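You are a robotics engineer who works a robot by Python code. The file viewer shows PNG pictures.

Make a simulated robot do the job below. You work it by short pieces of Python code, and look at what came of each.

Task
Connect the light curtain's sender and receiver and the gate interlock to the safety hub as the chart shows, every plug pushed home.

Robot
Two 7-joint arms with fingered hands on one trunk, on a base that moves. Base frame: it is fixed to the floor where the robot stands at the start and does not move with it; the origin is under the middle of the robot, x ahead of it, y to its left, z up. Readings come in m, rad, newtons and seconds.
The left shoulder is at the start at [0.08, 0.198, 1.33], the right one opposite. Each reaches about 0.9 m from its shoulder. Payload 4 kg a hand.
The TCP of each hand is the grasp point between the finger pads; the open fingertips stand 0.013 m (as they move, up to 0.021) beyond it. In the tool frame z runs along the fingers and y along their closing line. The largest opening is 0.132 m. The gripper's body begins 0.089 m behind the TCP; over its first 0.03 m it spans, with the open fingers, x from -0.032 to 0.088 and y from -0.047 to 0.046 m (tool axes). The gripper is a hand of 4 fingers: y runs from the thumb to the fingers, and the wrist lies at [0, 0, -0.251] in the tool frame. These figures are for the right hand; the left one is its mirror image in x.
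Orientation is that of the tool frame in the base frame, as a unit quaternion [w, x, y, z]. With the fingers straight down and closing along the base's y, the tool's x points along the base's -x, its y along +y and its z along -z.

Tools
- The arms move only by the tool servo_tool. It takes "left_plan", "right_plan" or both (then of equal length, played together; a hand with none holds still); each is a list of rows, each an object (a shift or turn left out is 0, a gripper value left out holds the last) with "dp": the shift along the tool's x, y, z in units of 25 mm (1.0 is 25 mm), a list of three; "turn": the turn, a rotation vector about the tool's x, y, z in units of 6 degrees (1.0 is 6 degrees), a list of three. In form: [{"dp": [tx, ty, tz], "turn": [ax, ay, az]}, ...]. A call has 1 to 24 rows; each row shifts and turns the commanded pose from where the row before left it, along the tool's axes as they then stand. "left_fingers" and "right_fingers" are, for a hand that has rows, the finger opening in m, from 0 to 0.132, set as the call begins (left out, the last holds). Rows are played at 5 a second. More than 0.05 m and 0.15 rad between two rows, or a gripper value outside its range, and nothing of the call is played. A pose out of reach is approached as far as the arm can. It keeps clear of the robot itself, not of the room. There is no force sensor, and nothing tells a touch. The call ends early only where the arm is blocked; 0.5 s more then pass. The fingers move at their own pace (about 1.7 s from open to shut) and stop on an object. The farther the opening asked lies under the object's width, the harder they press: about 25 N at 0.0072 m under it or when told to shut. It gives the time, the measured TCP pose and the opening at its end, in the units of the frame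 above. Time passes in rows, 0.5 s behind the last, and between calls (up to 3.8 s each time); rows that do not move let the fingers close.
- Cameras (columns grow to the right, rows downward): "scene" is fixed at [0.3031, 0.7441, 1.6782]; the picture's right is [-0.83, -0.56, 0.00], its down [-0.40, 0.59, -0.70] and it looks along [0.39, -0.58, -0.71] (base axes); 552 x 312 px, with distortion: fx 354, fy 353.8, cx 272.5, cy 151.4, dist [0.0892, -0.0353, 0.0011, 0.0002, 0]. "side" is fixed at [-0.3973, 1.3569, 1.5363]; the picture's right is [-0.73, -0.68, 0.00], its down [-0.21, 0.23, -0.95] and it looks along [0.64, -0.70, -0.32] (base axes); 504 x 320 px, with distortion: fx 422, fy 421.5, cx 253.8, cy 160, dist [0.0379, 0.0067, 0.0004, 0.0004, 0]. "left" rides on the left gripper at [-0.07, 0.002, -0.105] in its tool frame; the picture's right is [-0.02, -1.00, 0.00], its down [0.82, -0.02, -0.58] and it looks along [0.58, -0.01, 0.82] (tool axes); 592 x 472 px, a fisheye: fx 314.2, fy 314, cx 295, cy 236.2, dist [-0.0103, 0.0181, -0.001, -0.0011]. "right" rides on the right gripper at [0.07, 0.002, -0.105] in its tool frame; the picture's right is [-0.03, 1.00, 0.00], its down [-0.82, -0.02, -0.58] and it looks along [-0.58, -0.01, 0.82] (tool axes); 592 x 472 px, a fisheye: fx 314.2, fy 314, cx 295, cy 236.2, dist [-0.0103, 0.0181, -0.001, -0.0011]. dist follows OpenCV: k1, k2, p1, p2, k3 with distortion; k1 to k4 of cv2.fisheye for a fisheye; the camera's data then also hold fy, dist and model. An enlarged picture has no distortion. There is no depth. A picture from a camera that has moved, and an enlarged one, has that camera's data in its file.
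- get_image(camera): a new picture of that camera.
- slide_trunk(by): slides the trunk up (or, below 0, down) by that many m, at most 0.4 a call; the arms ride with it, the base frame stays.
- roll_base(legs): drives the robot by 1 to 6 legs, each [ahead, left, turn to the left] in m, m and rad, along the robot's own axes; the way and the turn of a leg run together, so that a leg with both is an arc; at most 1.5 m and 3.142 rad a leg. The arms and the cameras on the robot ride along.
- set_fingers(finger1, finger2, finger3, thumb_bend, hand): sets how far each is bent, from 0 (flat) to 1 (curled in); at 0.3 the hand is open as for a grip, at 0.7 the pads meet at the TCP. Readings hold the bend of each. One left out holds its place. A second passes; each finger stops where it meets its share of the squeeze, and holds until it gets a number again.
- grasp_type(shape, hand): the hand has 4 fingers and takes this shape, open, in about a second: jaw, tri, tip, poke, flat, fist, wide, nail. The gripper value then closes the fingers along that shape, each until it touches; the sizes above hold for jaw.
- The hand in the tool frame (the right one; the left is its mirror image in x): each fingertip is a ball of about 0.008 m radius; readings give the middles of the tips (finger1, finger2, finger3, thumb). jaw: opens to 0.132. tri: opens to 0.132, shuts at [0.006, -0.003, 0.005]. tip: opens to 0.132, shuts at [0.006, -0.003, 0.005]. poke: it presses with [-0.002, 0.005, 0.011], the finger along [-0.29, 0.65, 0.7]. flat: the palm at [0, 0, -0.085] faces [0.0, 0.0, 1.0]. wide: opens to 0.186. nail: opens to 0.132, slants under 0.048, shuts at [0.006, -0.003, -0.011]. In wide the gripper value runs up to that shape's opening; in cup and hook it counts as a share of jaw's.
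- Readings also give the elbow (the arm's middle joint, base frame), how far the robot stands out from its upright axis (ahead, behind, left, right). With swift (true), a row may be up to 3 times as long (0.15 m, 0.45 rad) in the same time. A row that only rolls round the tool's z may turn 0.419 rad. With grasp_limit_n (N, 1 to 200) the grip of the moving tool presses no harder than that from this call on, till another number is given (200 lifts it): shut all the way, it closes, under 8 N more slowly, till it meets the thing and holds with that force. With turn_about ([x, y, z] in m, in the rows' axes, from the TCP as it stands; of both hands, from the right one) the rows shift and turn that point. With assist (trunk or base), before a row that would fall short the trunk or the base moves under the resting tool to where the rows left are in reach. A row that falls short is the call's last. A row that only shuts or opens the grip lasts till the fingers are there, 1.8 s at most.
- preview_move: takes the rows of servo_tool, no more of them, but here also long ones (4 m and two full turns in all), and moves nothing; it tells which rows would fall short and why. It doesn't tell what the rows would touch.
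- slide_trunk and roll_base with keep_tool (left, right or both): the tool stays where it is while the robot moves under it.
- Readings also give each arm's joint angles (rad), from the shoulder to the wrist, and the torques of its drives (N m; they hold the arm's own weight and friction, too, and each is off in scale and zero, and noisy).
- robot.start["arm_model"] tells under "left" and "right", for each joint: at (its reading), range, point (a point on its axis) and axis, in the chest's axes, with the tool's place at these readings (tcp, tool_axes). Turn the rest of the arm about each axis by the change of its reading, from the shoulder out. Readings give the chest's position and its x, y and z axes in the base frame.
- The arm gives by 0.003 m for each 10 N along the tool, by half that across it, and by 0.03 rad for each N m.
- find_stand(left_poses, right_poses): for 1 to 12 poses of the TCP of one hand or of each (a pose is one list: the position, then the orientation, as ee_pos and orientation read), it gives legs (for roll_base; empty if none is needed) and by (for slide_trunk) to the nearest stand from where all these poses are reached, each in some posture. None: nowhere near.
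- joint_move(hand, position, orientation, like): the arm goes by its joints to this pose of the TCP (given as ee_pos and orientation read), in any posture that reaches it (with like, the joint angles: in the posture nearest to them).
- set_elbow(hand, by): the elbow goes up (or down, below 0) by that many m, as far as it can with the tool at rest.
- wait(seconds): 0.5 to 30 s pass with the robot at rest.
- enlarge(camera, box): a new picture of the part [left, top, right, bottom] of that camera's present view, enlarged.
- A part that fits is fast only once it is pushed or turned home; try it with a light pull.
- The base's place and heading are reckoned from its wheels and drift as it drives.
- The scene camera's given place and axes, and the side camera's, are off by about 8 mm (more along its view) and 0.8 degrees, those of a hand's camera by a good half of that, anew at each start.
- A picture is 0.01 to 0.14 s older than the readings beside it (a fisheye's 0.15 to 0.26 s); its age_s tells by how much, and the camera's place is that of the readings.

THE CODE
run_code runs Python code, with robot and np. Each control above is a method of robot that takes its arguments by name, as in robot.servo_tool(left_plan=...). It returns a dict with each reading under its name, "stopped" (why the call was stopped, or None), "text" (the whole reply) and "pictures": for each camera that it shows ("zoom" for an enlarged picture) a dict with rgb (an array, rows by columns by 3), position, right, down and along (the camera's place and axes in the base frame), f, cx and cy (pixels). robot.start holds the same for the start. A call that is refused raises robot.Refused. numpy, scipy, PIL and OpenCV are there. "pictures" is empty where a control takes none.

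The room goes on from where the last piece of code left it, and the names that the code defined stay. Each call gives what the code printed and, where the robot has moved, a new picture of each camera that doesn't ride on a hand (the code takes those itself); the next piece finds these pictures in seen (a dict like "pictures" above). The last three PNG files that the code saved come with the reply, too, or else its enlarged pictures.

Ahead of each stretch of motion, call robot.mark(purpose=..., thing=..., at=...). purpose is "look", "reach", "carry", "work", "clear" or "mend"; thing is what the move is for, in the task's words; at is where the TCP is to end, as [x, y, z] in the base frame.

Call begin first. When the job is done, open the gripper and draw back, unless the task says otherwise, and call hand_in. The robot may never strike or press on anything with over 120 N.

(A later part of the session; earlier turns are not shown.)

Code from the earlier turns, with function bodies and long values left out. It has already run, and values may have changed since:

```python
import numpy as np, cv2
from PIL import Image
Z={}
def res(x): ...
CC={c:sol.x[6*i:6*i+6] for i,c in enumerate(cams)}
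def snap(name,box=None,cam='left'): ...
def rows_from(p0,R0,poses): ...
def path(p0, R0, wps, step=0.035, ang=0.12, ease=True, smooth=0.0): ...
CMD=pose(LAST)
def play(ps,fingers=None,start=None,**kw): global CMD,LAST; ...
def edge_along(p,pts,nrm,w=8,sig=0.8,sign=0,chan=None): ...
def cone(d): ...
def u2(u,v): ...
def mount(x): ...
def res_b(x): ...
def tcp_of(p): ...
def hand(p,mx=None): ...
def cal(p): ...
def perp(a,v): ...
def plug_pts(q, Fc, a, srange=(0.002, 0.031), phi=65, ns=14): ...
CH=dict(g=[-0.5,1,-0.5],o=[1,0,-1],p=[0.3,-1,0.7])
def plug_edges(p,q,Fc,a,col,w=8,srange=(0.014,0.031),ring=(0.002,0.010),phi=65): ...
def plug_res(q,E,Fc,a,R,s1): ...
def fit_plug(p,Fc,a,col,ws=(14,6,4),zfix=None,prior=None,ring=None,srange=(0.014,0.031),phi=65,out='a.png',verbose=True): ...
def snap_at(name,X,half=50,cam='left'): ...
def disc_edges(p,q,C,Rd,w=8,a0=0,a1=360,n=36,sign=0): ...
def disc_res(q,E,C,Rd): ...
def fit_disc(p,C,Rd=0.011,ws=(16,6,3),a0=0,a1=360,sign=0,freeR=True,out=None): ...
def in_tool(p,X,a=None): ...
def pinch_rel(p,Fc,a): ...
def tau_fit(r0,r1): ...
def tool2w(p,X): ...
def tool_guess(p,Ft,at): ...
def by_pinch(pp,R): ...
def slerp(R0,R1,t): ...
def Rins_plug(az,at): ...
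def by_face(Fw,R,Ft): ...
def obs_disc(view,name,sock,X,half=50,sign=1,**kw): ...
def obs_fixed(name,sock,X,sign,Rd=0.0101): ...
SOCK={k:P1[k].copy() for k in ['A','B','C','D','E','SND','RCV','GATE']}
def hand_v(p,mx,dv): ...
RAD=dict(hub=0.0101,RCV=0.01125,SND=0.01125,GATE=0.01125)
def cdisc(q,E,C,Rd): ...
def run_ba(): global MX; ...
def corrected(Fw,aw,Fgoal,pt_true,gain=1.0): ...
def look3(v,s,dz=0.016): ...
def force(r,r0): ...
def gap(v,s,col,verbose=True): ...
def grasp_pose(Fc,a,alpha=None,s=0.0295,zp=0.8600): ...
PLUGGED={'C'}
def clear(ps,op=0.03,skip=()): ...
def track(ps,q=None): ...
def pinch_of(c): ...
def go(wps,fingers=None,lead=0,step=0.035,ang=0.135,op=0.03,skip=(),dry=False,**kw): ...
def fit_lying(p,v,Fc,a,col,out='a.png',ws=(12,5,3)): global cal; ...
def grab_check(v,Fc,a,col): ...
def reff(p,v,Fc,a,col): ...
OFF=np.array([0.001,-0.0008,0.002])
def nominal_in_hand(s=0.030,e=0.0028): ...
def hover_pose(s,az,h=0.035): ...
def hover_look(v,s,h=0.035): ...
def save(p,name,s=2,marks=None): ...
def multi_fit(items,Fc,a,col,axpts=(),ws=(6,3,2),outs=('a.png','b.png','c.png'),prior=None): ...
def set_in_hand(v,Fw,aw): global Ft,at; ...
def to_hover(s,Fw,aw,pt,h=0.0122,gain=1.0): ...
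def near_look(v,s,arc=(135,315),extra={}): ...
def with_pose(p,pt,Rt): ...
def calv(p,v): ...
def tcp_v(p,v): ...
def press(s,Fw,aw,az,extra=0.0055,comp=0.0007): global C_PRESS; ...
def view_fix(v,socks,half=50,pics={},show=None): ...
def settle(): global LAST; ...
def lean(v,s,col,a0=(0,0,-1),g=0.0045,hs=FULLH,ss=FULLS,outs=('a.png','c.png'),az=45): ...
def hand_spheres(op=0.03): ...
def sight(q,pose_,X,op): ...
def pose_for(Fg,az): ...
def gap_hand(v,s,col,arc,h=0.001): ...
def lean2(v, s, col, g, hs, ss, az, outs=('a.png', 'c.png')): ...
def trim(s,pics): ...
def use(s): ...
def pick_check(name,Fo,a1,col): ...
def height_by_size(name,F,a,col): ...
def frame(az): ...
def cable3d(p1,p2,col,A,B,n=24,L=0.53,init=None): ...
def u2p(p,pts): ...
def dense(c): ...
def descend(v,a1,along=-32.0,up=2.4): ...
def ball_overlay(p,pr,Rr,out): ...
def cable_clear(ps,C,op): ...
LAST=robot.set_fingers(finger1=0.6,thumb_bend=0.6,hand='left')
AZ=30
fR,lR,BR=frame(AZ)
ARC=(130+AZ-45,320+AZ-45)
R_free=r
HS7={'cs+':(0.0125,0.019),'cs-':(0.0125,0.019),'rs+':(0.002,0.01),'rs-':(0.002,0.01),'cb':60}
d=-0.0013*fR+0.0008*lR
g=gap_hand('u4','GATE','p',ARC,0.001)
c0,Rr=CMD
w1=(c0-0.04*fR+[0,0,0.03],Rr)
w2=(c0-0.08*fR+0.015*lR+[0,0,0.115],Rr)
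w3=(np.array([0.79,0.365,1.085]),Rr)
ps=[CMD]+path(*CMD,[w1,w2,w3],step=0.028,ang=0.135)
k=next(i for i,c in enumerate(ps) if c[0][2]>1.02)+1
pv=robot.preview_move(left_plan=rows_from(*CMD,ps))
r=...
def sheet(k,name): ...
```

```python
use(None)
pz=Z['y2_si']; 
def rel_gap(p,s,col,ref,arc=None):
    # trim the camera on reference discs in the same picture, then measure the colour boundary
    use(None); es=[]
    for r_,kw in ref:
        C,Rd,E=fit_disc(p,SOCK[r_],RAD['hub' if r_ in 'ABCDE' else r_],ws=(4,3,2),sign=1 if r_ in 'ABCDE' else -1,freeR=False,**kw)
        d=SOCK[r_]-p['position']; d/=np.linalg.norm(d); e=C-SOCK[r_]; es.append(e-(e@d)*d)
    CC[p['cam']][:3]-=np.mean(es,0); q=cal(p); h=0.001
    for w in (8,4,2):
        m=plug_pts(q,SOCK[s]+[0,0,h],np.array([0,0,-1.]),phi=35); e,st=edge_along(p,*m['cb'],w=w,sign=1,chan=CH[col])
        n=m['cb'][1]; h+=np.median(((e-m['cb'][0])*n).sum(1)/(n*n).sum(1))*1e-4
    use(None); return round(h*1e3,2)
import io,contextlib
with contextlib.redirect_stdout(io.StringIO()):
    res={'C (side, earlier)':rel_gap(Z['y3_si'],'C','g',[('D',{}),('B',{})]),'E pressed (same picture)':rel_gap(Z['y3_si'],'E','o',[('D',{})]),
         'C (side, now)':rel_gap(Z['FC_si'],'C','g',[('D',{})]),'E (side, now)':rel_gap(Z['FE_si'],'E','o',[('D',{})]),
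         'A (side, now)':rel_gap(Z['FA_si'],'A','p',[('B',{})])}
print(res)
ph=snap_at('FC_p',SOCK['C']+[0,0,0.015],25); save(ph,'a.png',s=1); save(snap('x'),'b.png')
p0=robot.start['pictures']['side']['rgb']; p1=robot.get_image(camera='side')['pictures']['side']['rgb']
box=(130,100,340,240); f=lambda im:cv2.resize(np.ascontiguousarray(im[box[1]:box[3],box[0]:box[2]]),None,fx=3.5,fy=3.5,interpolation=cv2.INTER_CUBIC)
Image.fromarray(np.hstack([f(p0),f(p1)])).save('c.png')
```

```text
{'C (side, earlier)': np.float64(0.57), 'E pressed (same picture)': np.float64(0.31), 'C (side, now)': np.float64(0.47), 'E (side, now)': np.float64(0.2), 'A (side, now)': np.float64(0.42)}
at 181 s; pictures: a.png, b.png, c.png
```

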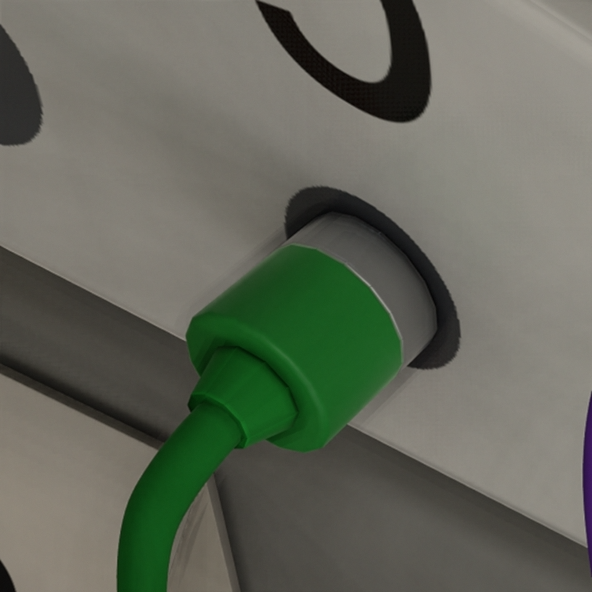

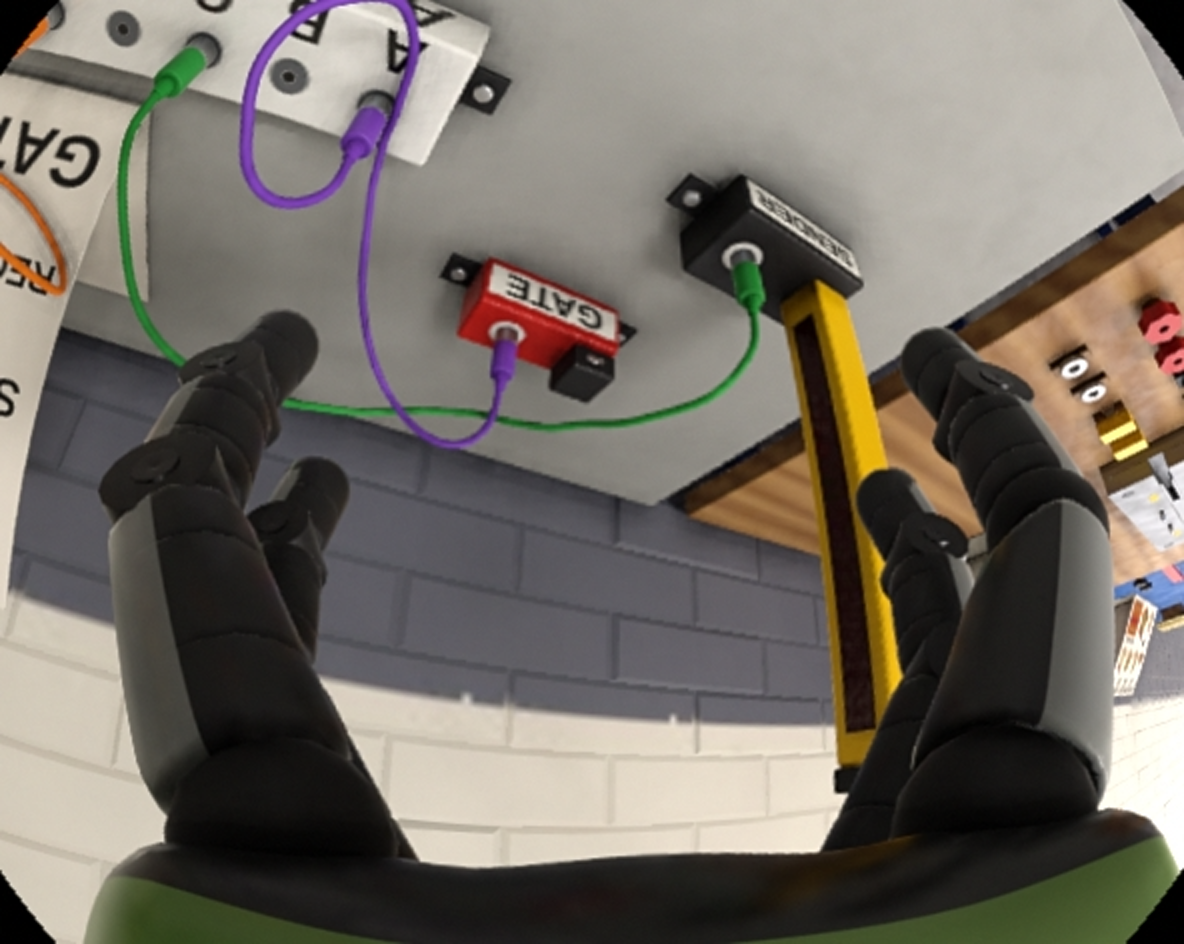

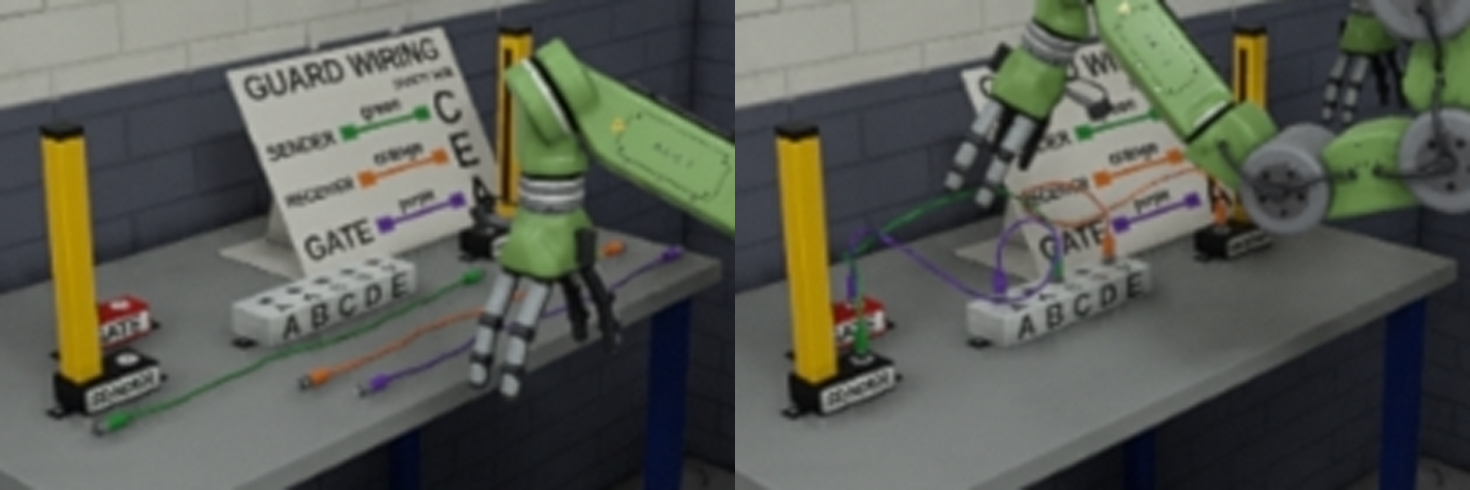

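```python
use(None)
p=Z['FC_p']; view_fix('FC',{'C':dict(a0=40,a1=200)},pics={'C':p},show='b.png')
use('E'); Fw,aw,_=lean2('FC','C','g',0.0003,{'cs+':(0.0125,0.028),'cs-':(0.0125,0.028),'rs+':(0.003,0.01),'rs-':(0.003,0.01),'cb':60},{'cs-':(0.0125,0.018),'cs+':(0.024,0.032),'rs-':(0.002,0.009),'rs+':(0.002,0.008),'cb':30},0); use(None)
```

```text
disc [0.8737 0.1967 0.8923] R mm 10.007 rms mm 0.026
view FC [ 0.7596  0.4025 -0.6616] [-0.0006 -0.0102  0.0132] cost 3.2 true-cmd [1.5771 0.8518 2.5645]
face [0.8753 0.1966 0.8908] axis [-0.0011  0.0243 -0.9997] dR [-0.0184 -0.1608] cost 29.0 sd [0.0687 0.0521 0.148 ] [0.1722 0.5503]
[fwd,left,up] mm: face [ 0.0087 -0.0803  0.2964] lean deg [ 0.062 -1.391] pinch [-67.1461 178.4845 199.9236] s 195.2 pinch-axis [-67.3659 183.3029   4.5244]
at 181 s; pictures: b.png, a.png, c.png
```

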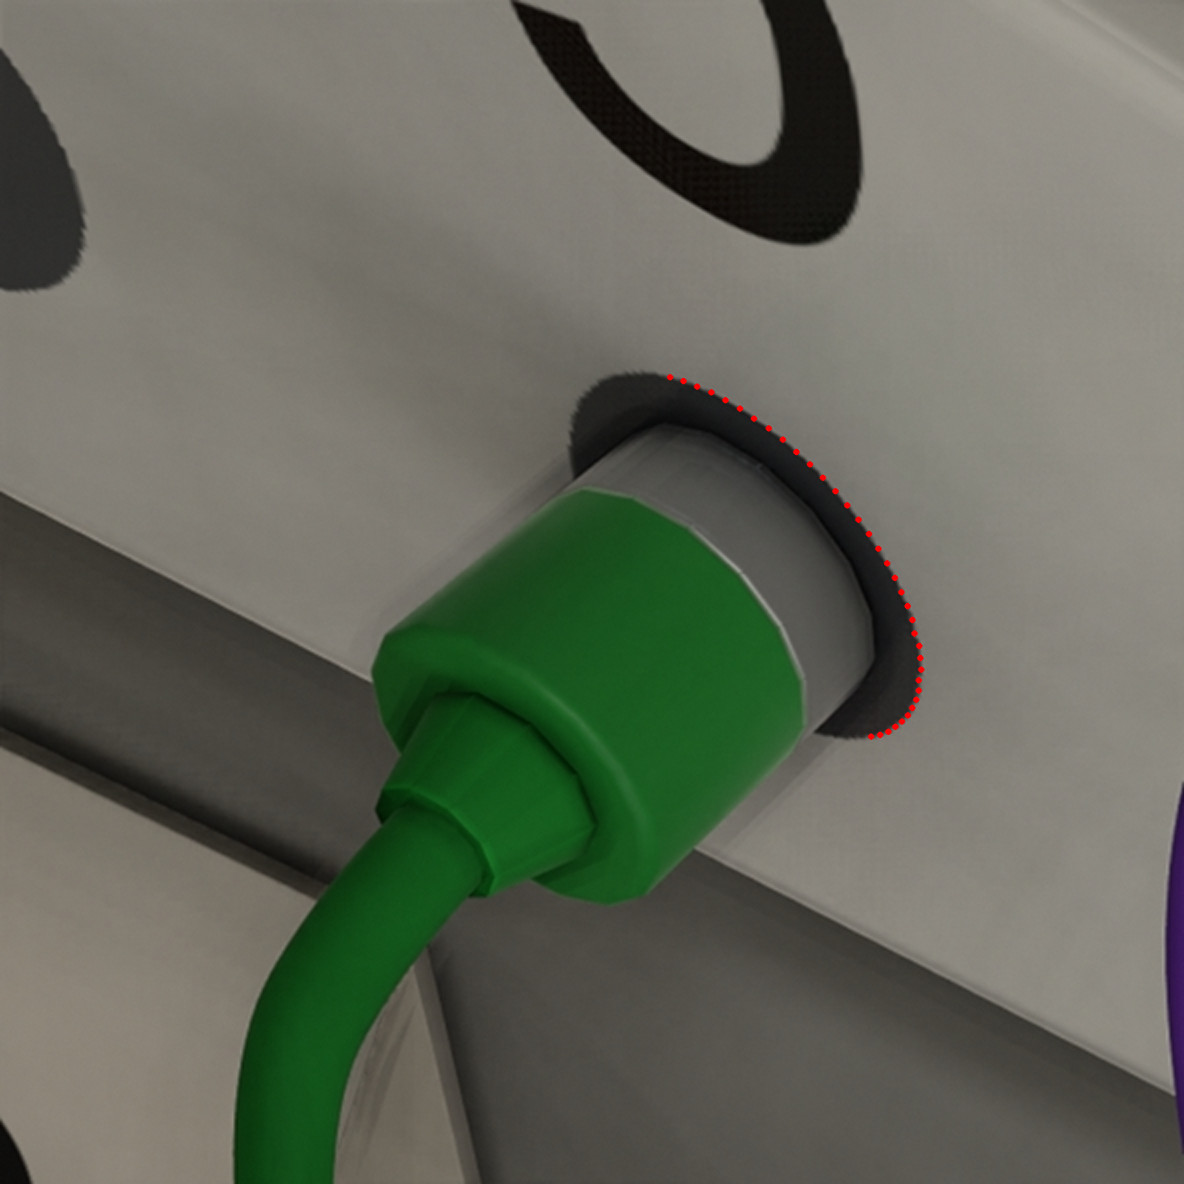

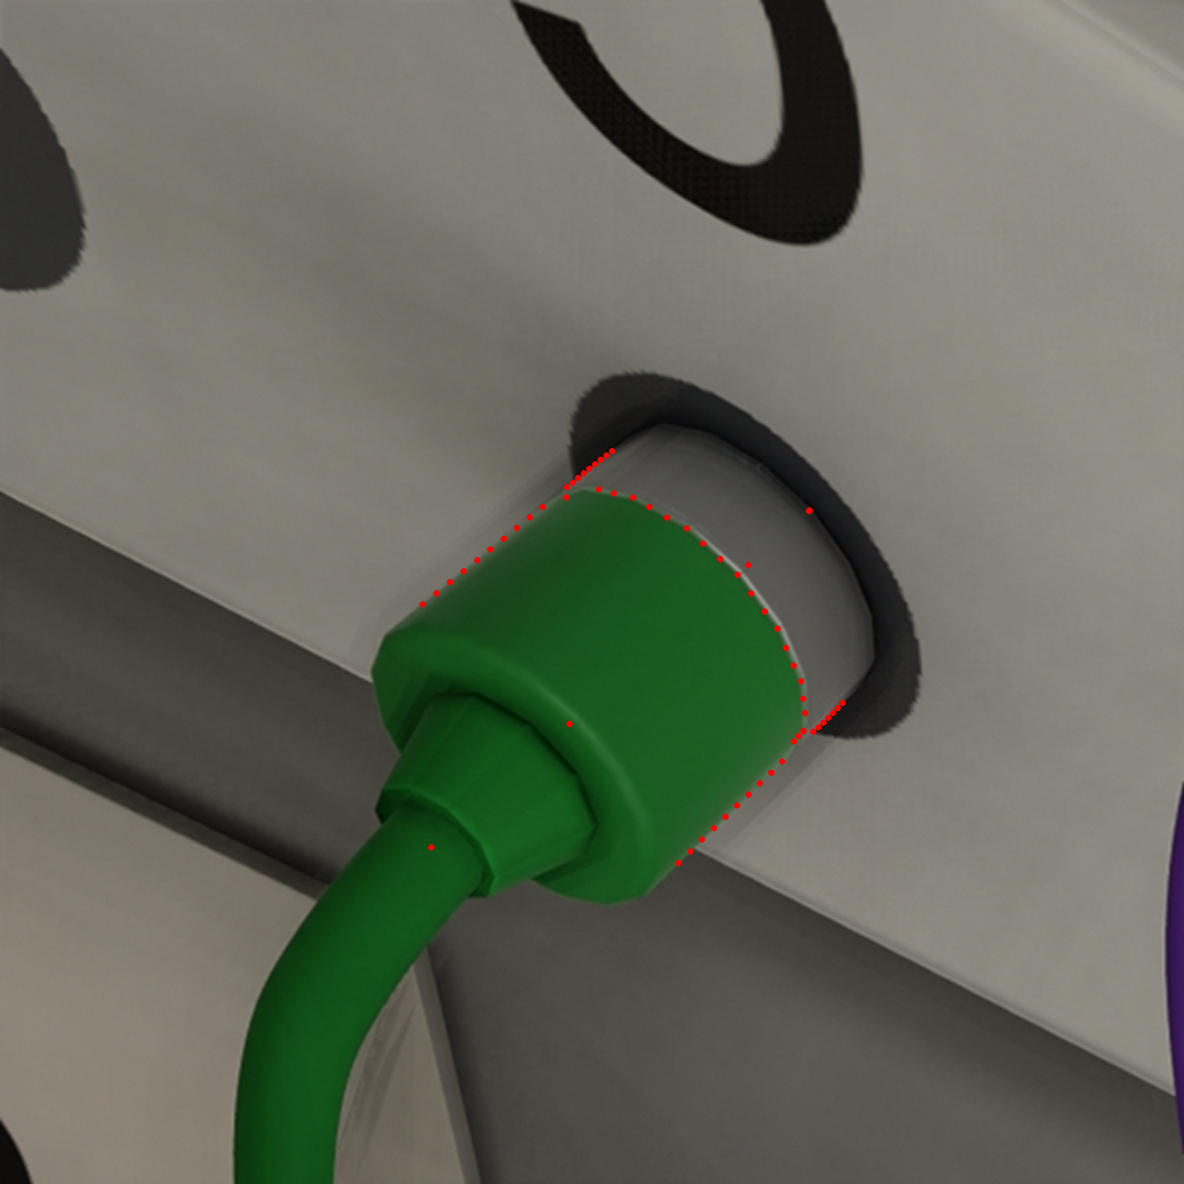

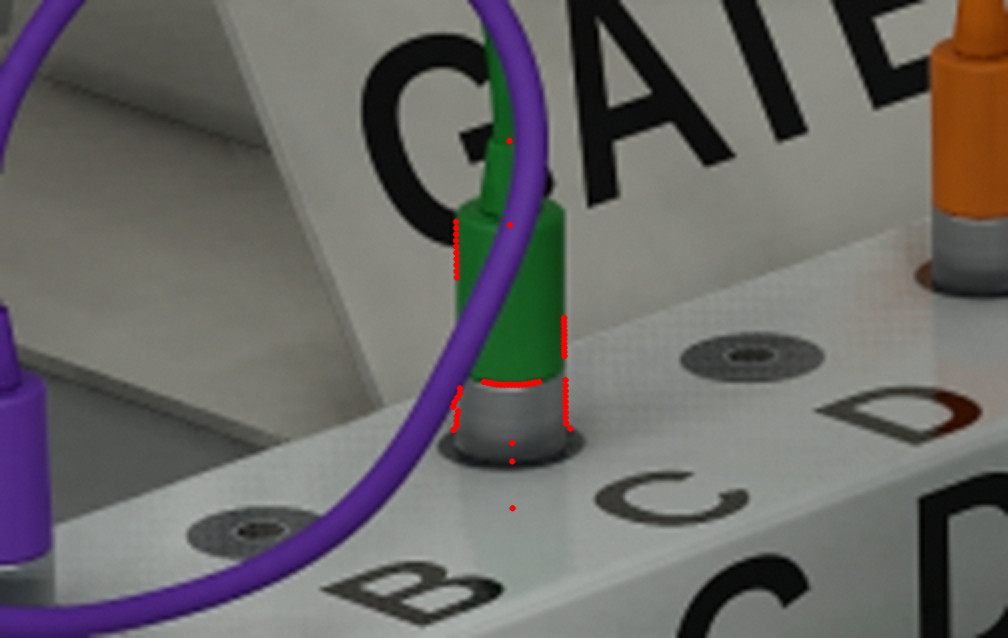

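Request:
hand_in()

```text
Handed in.
```

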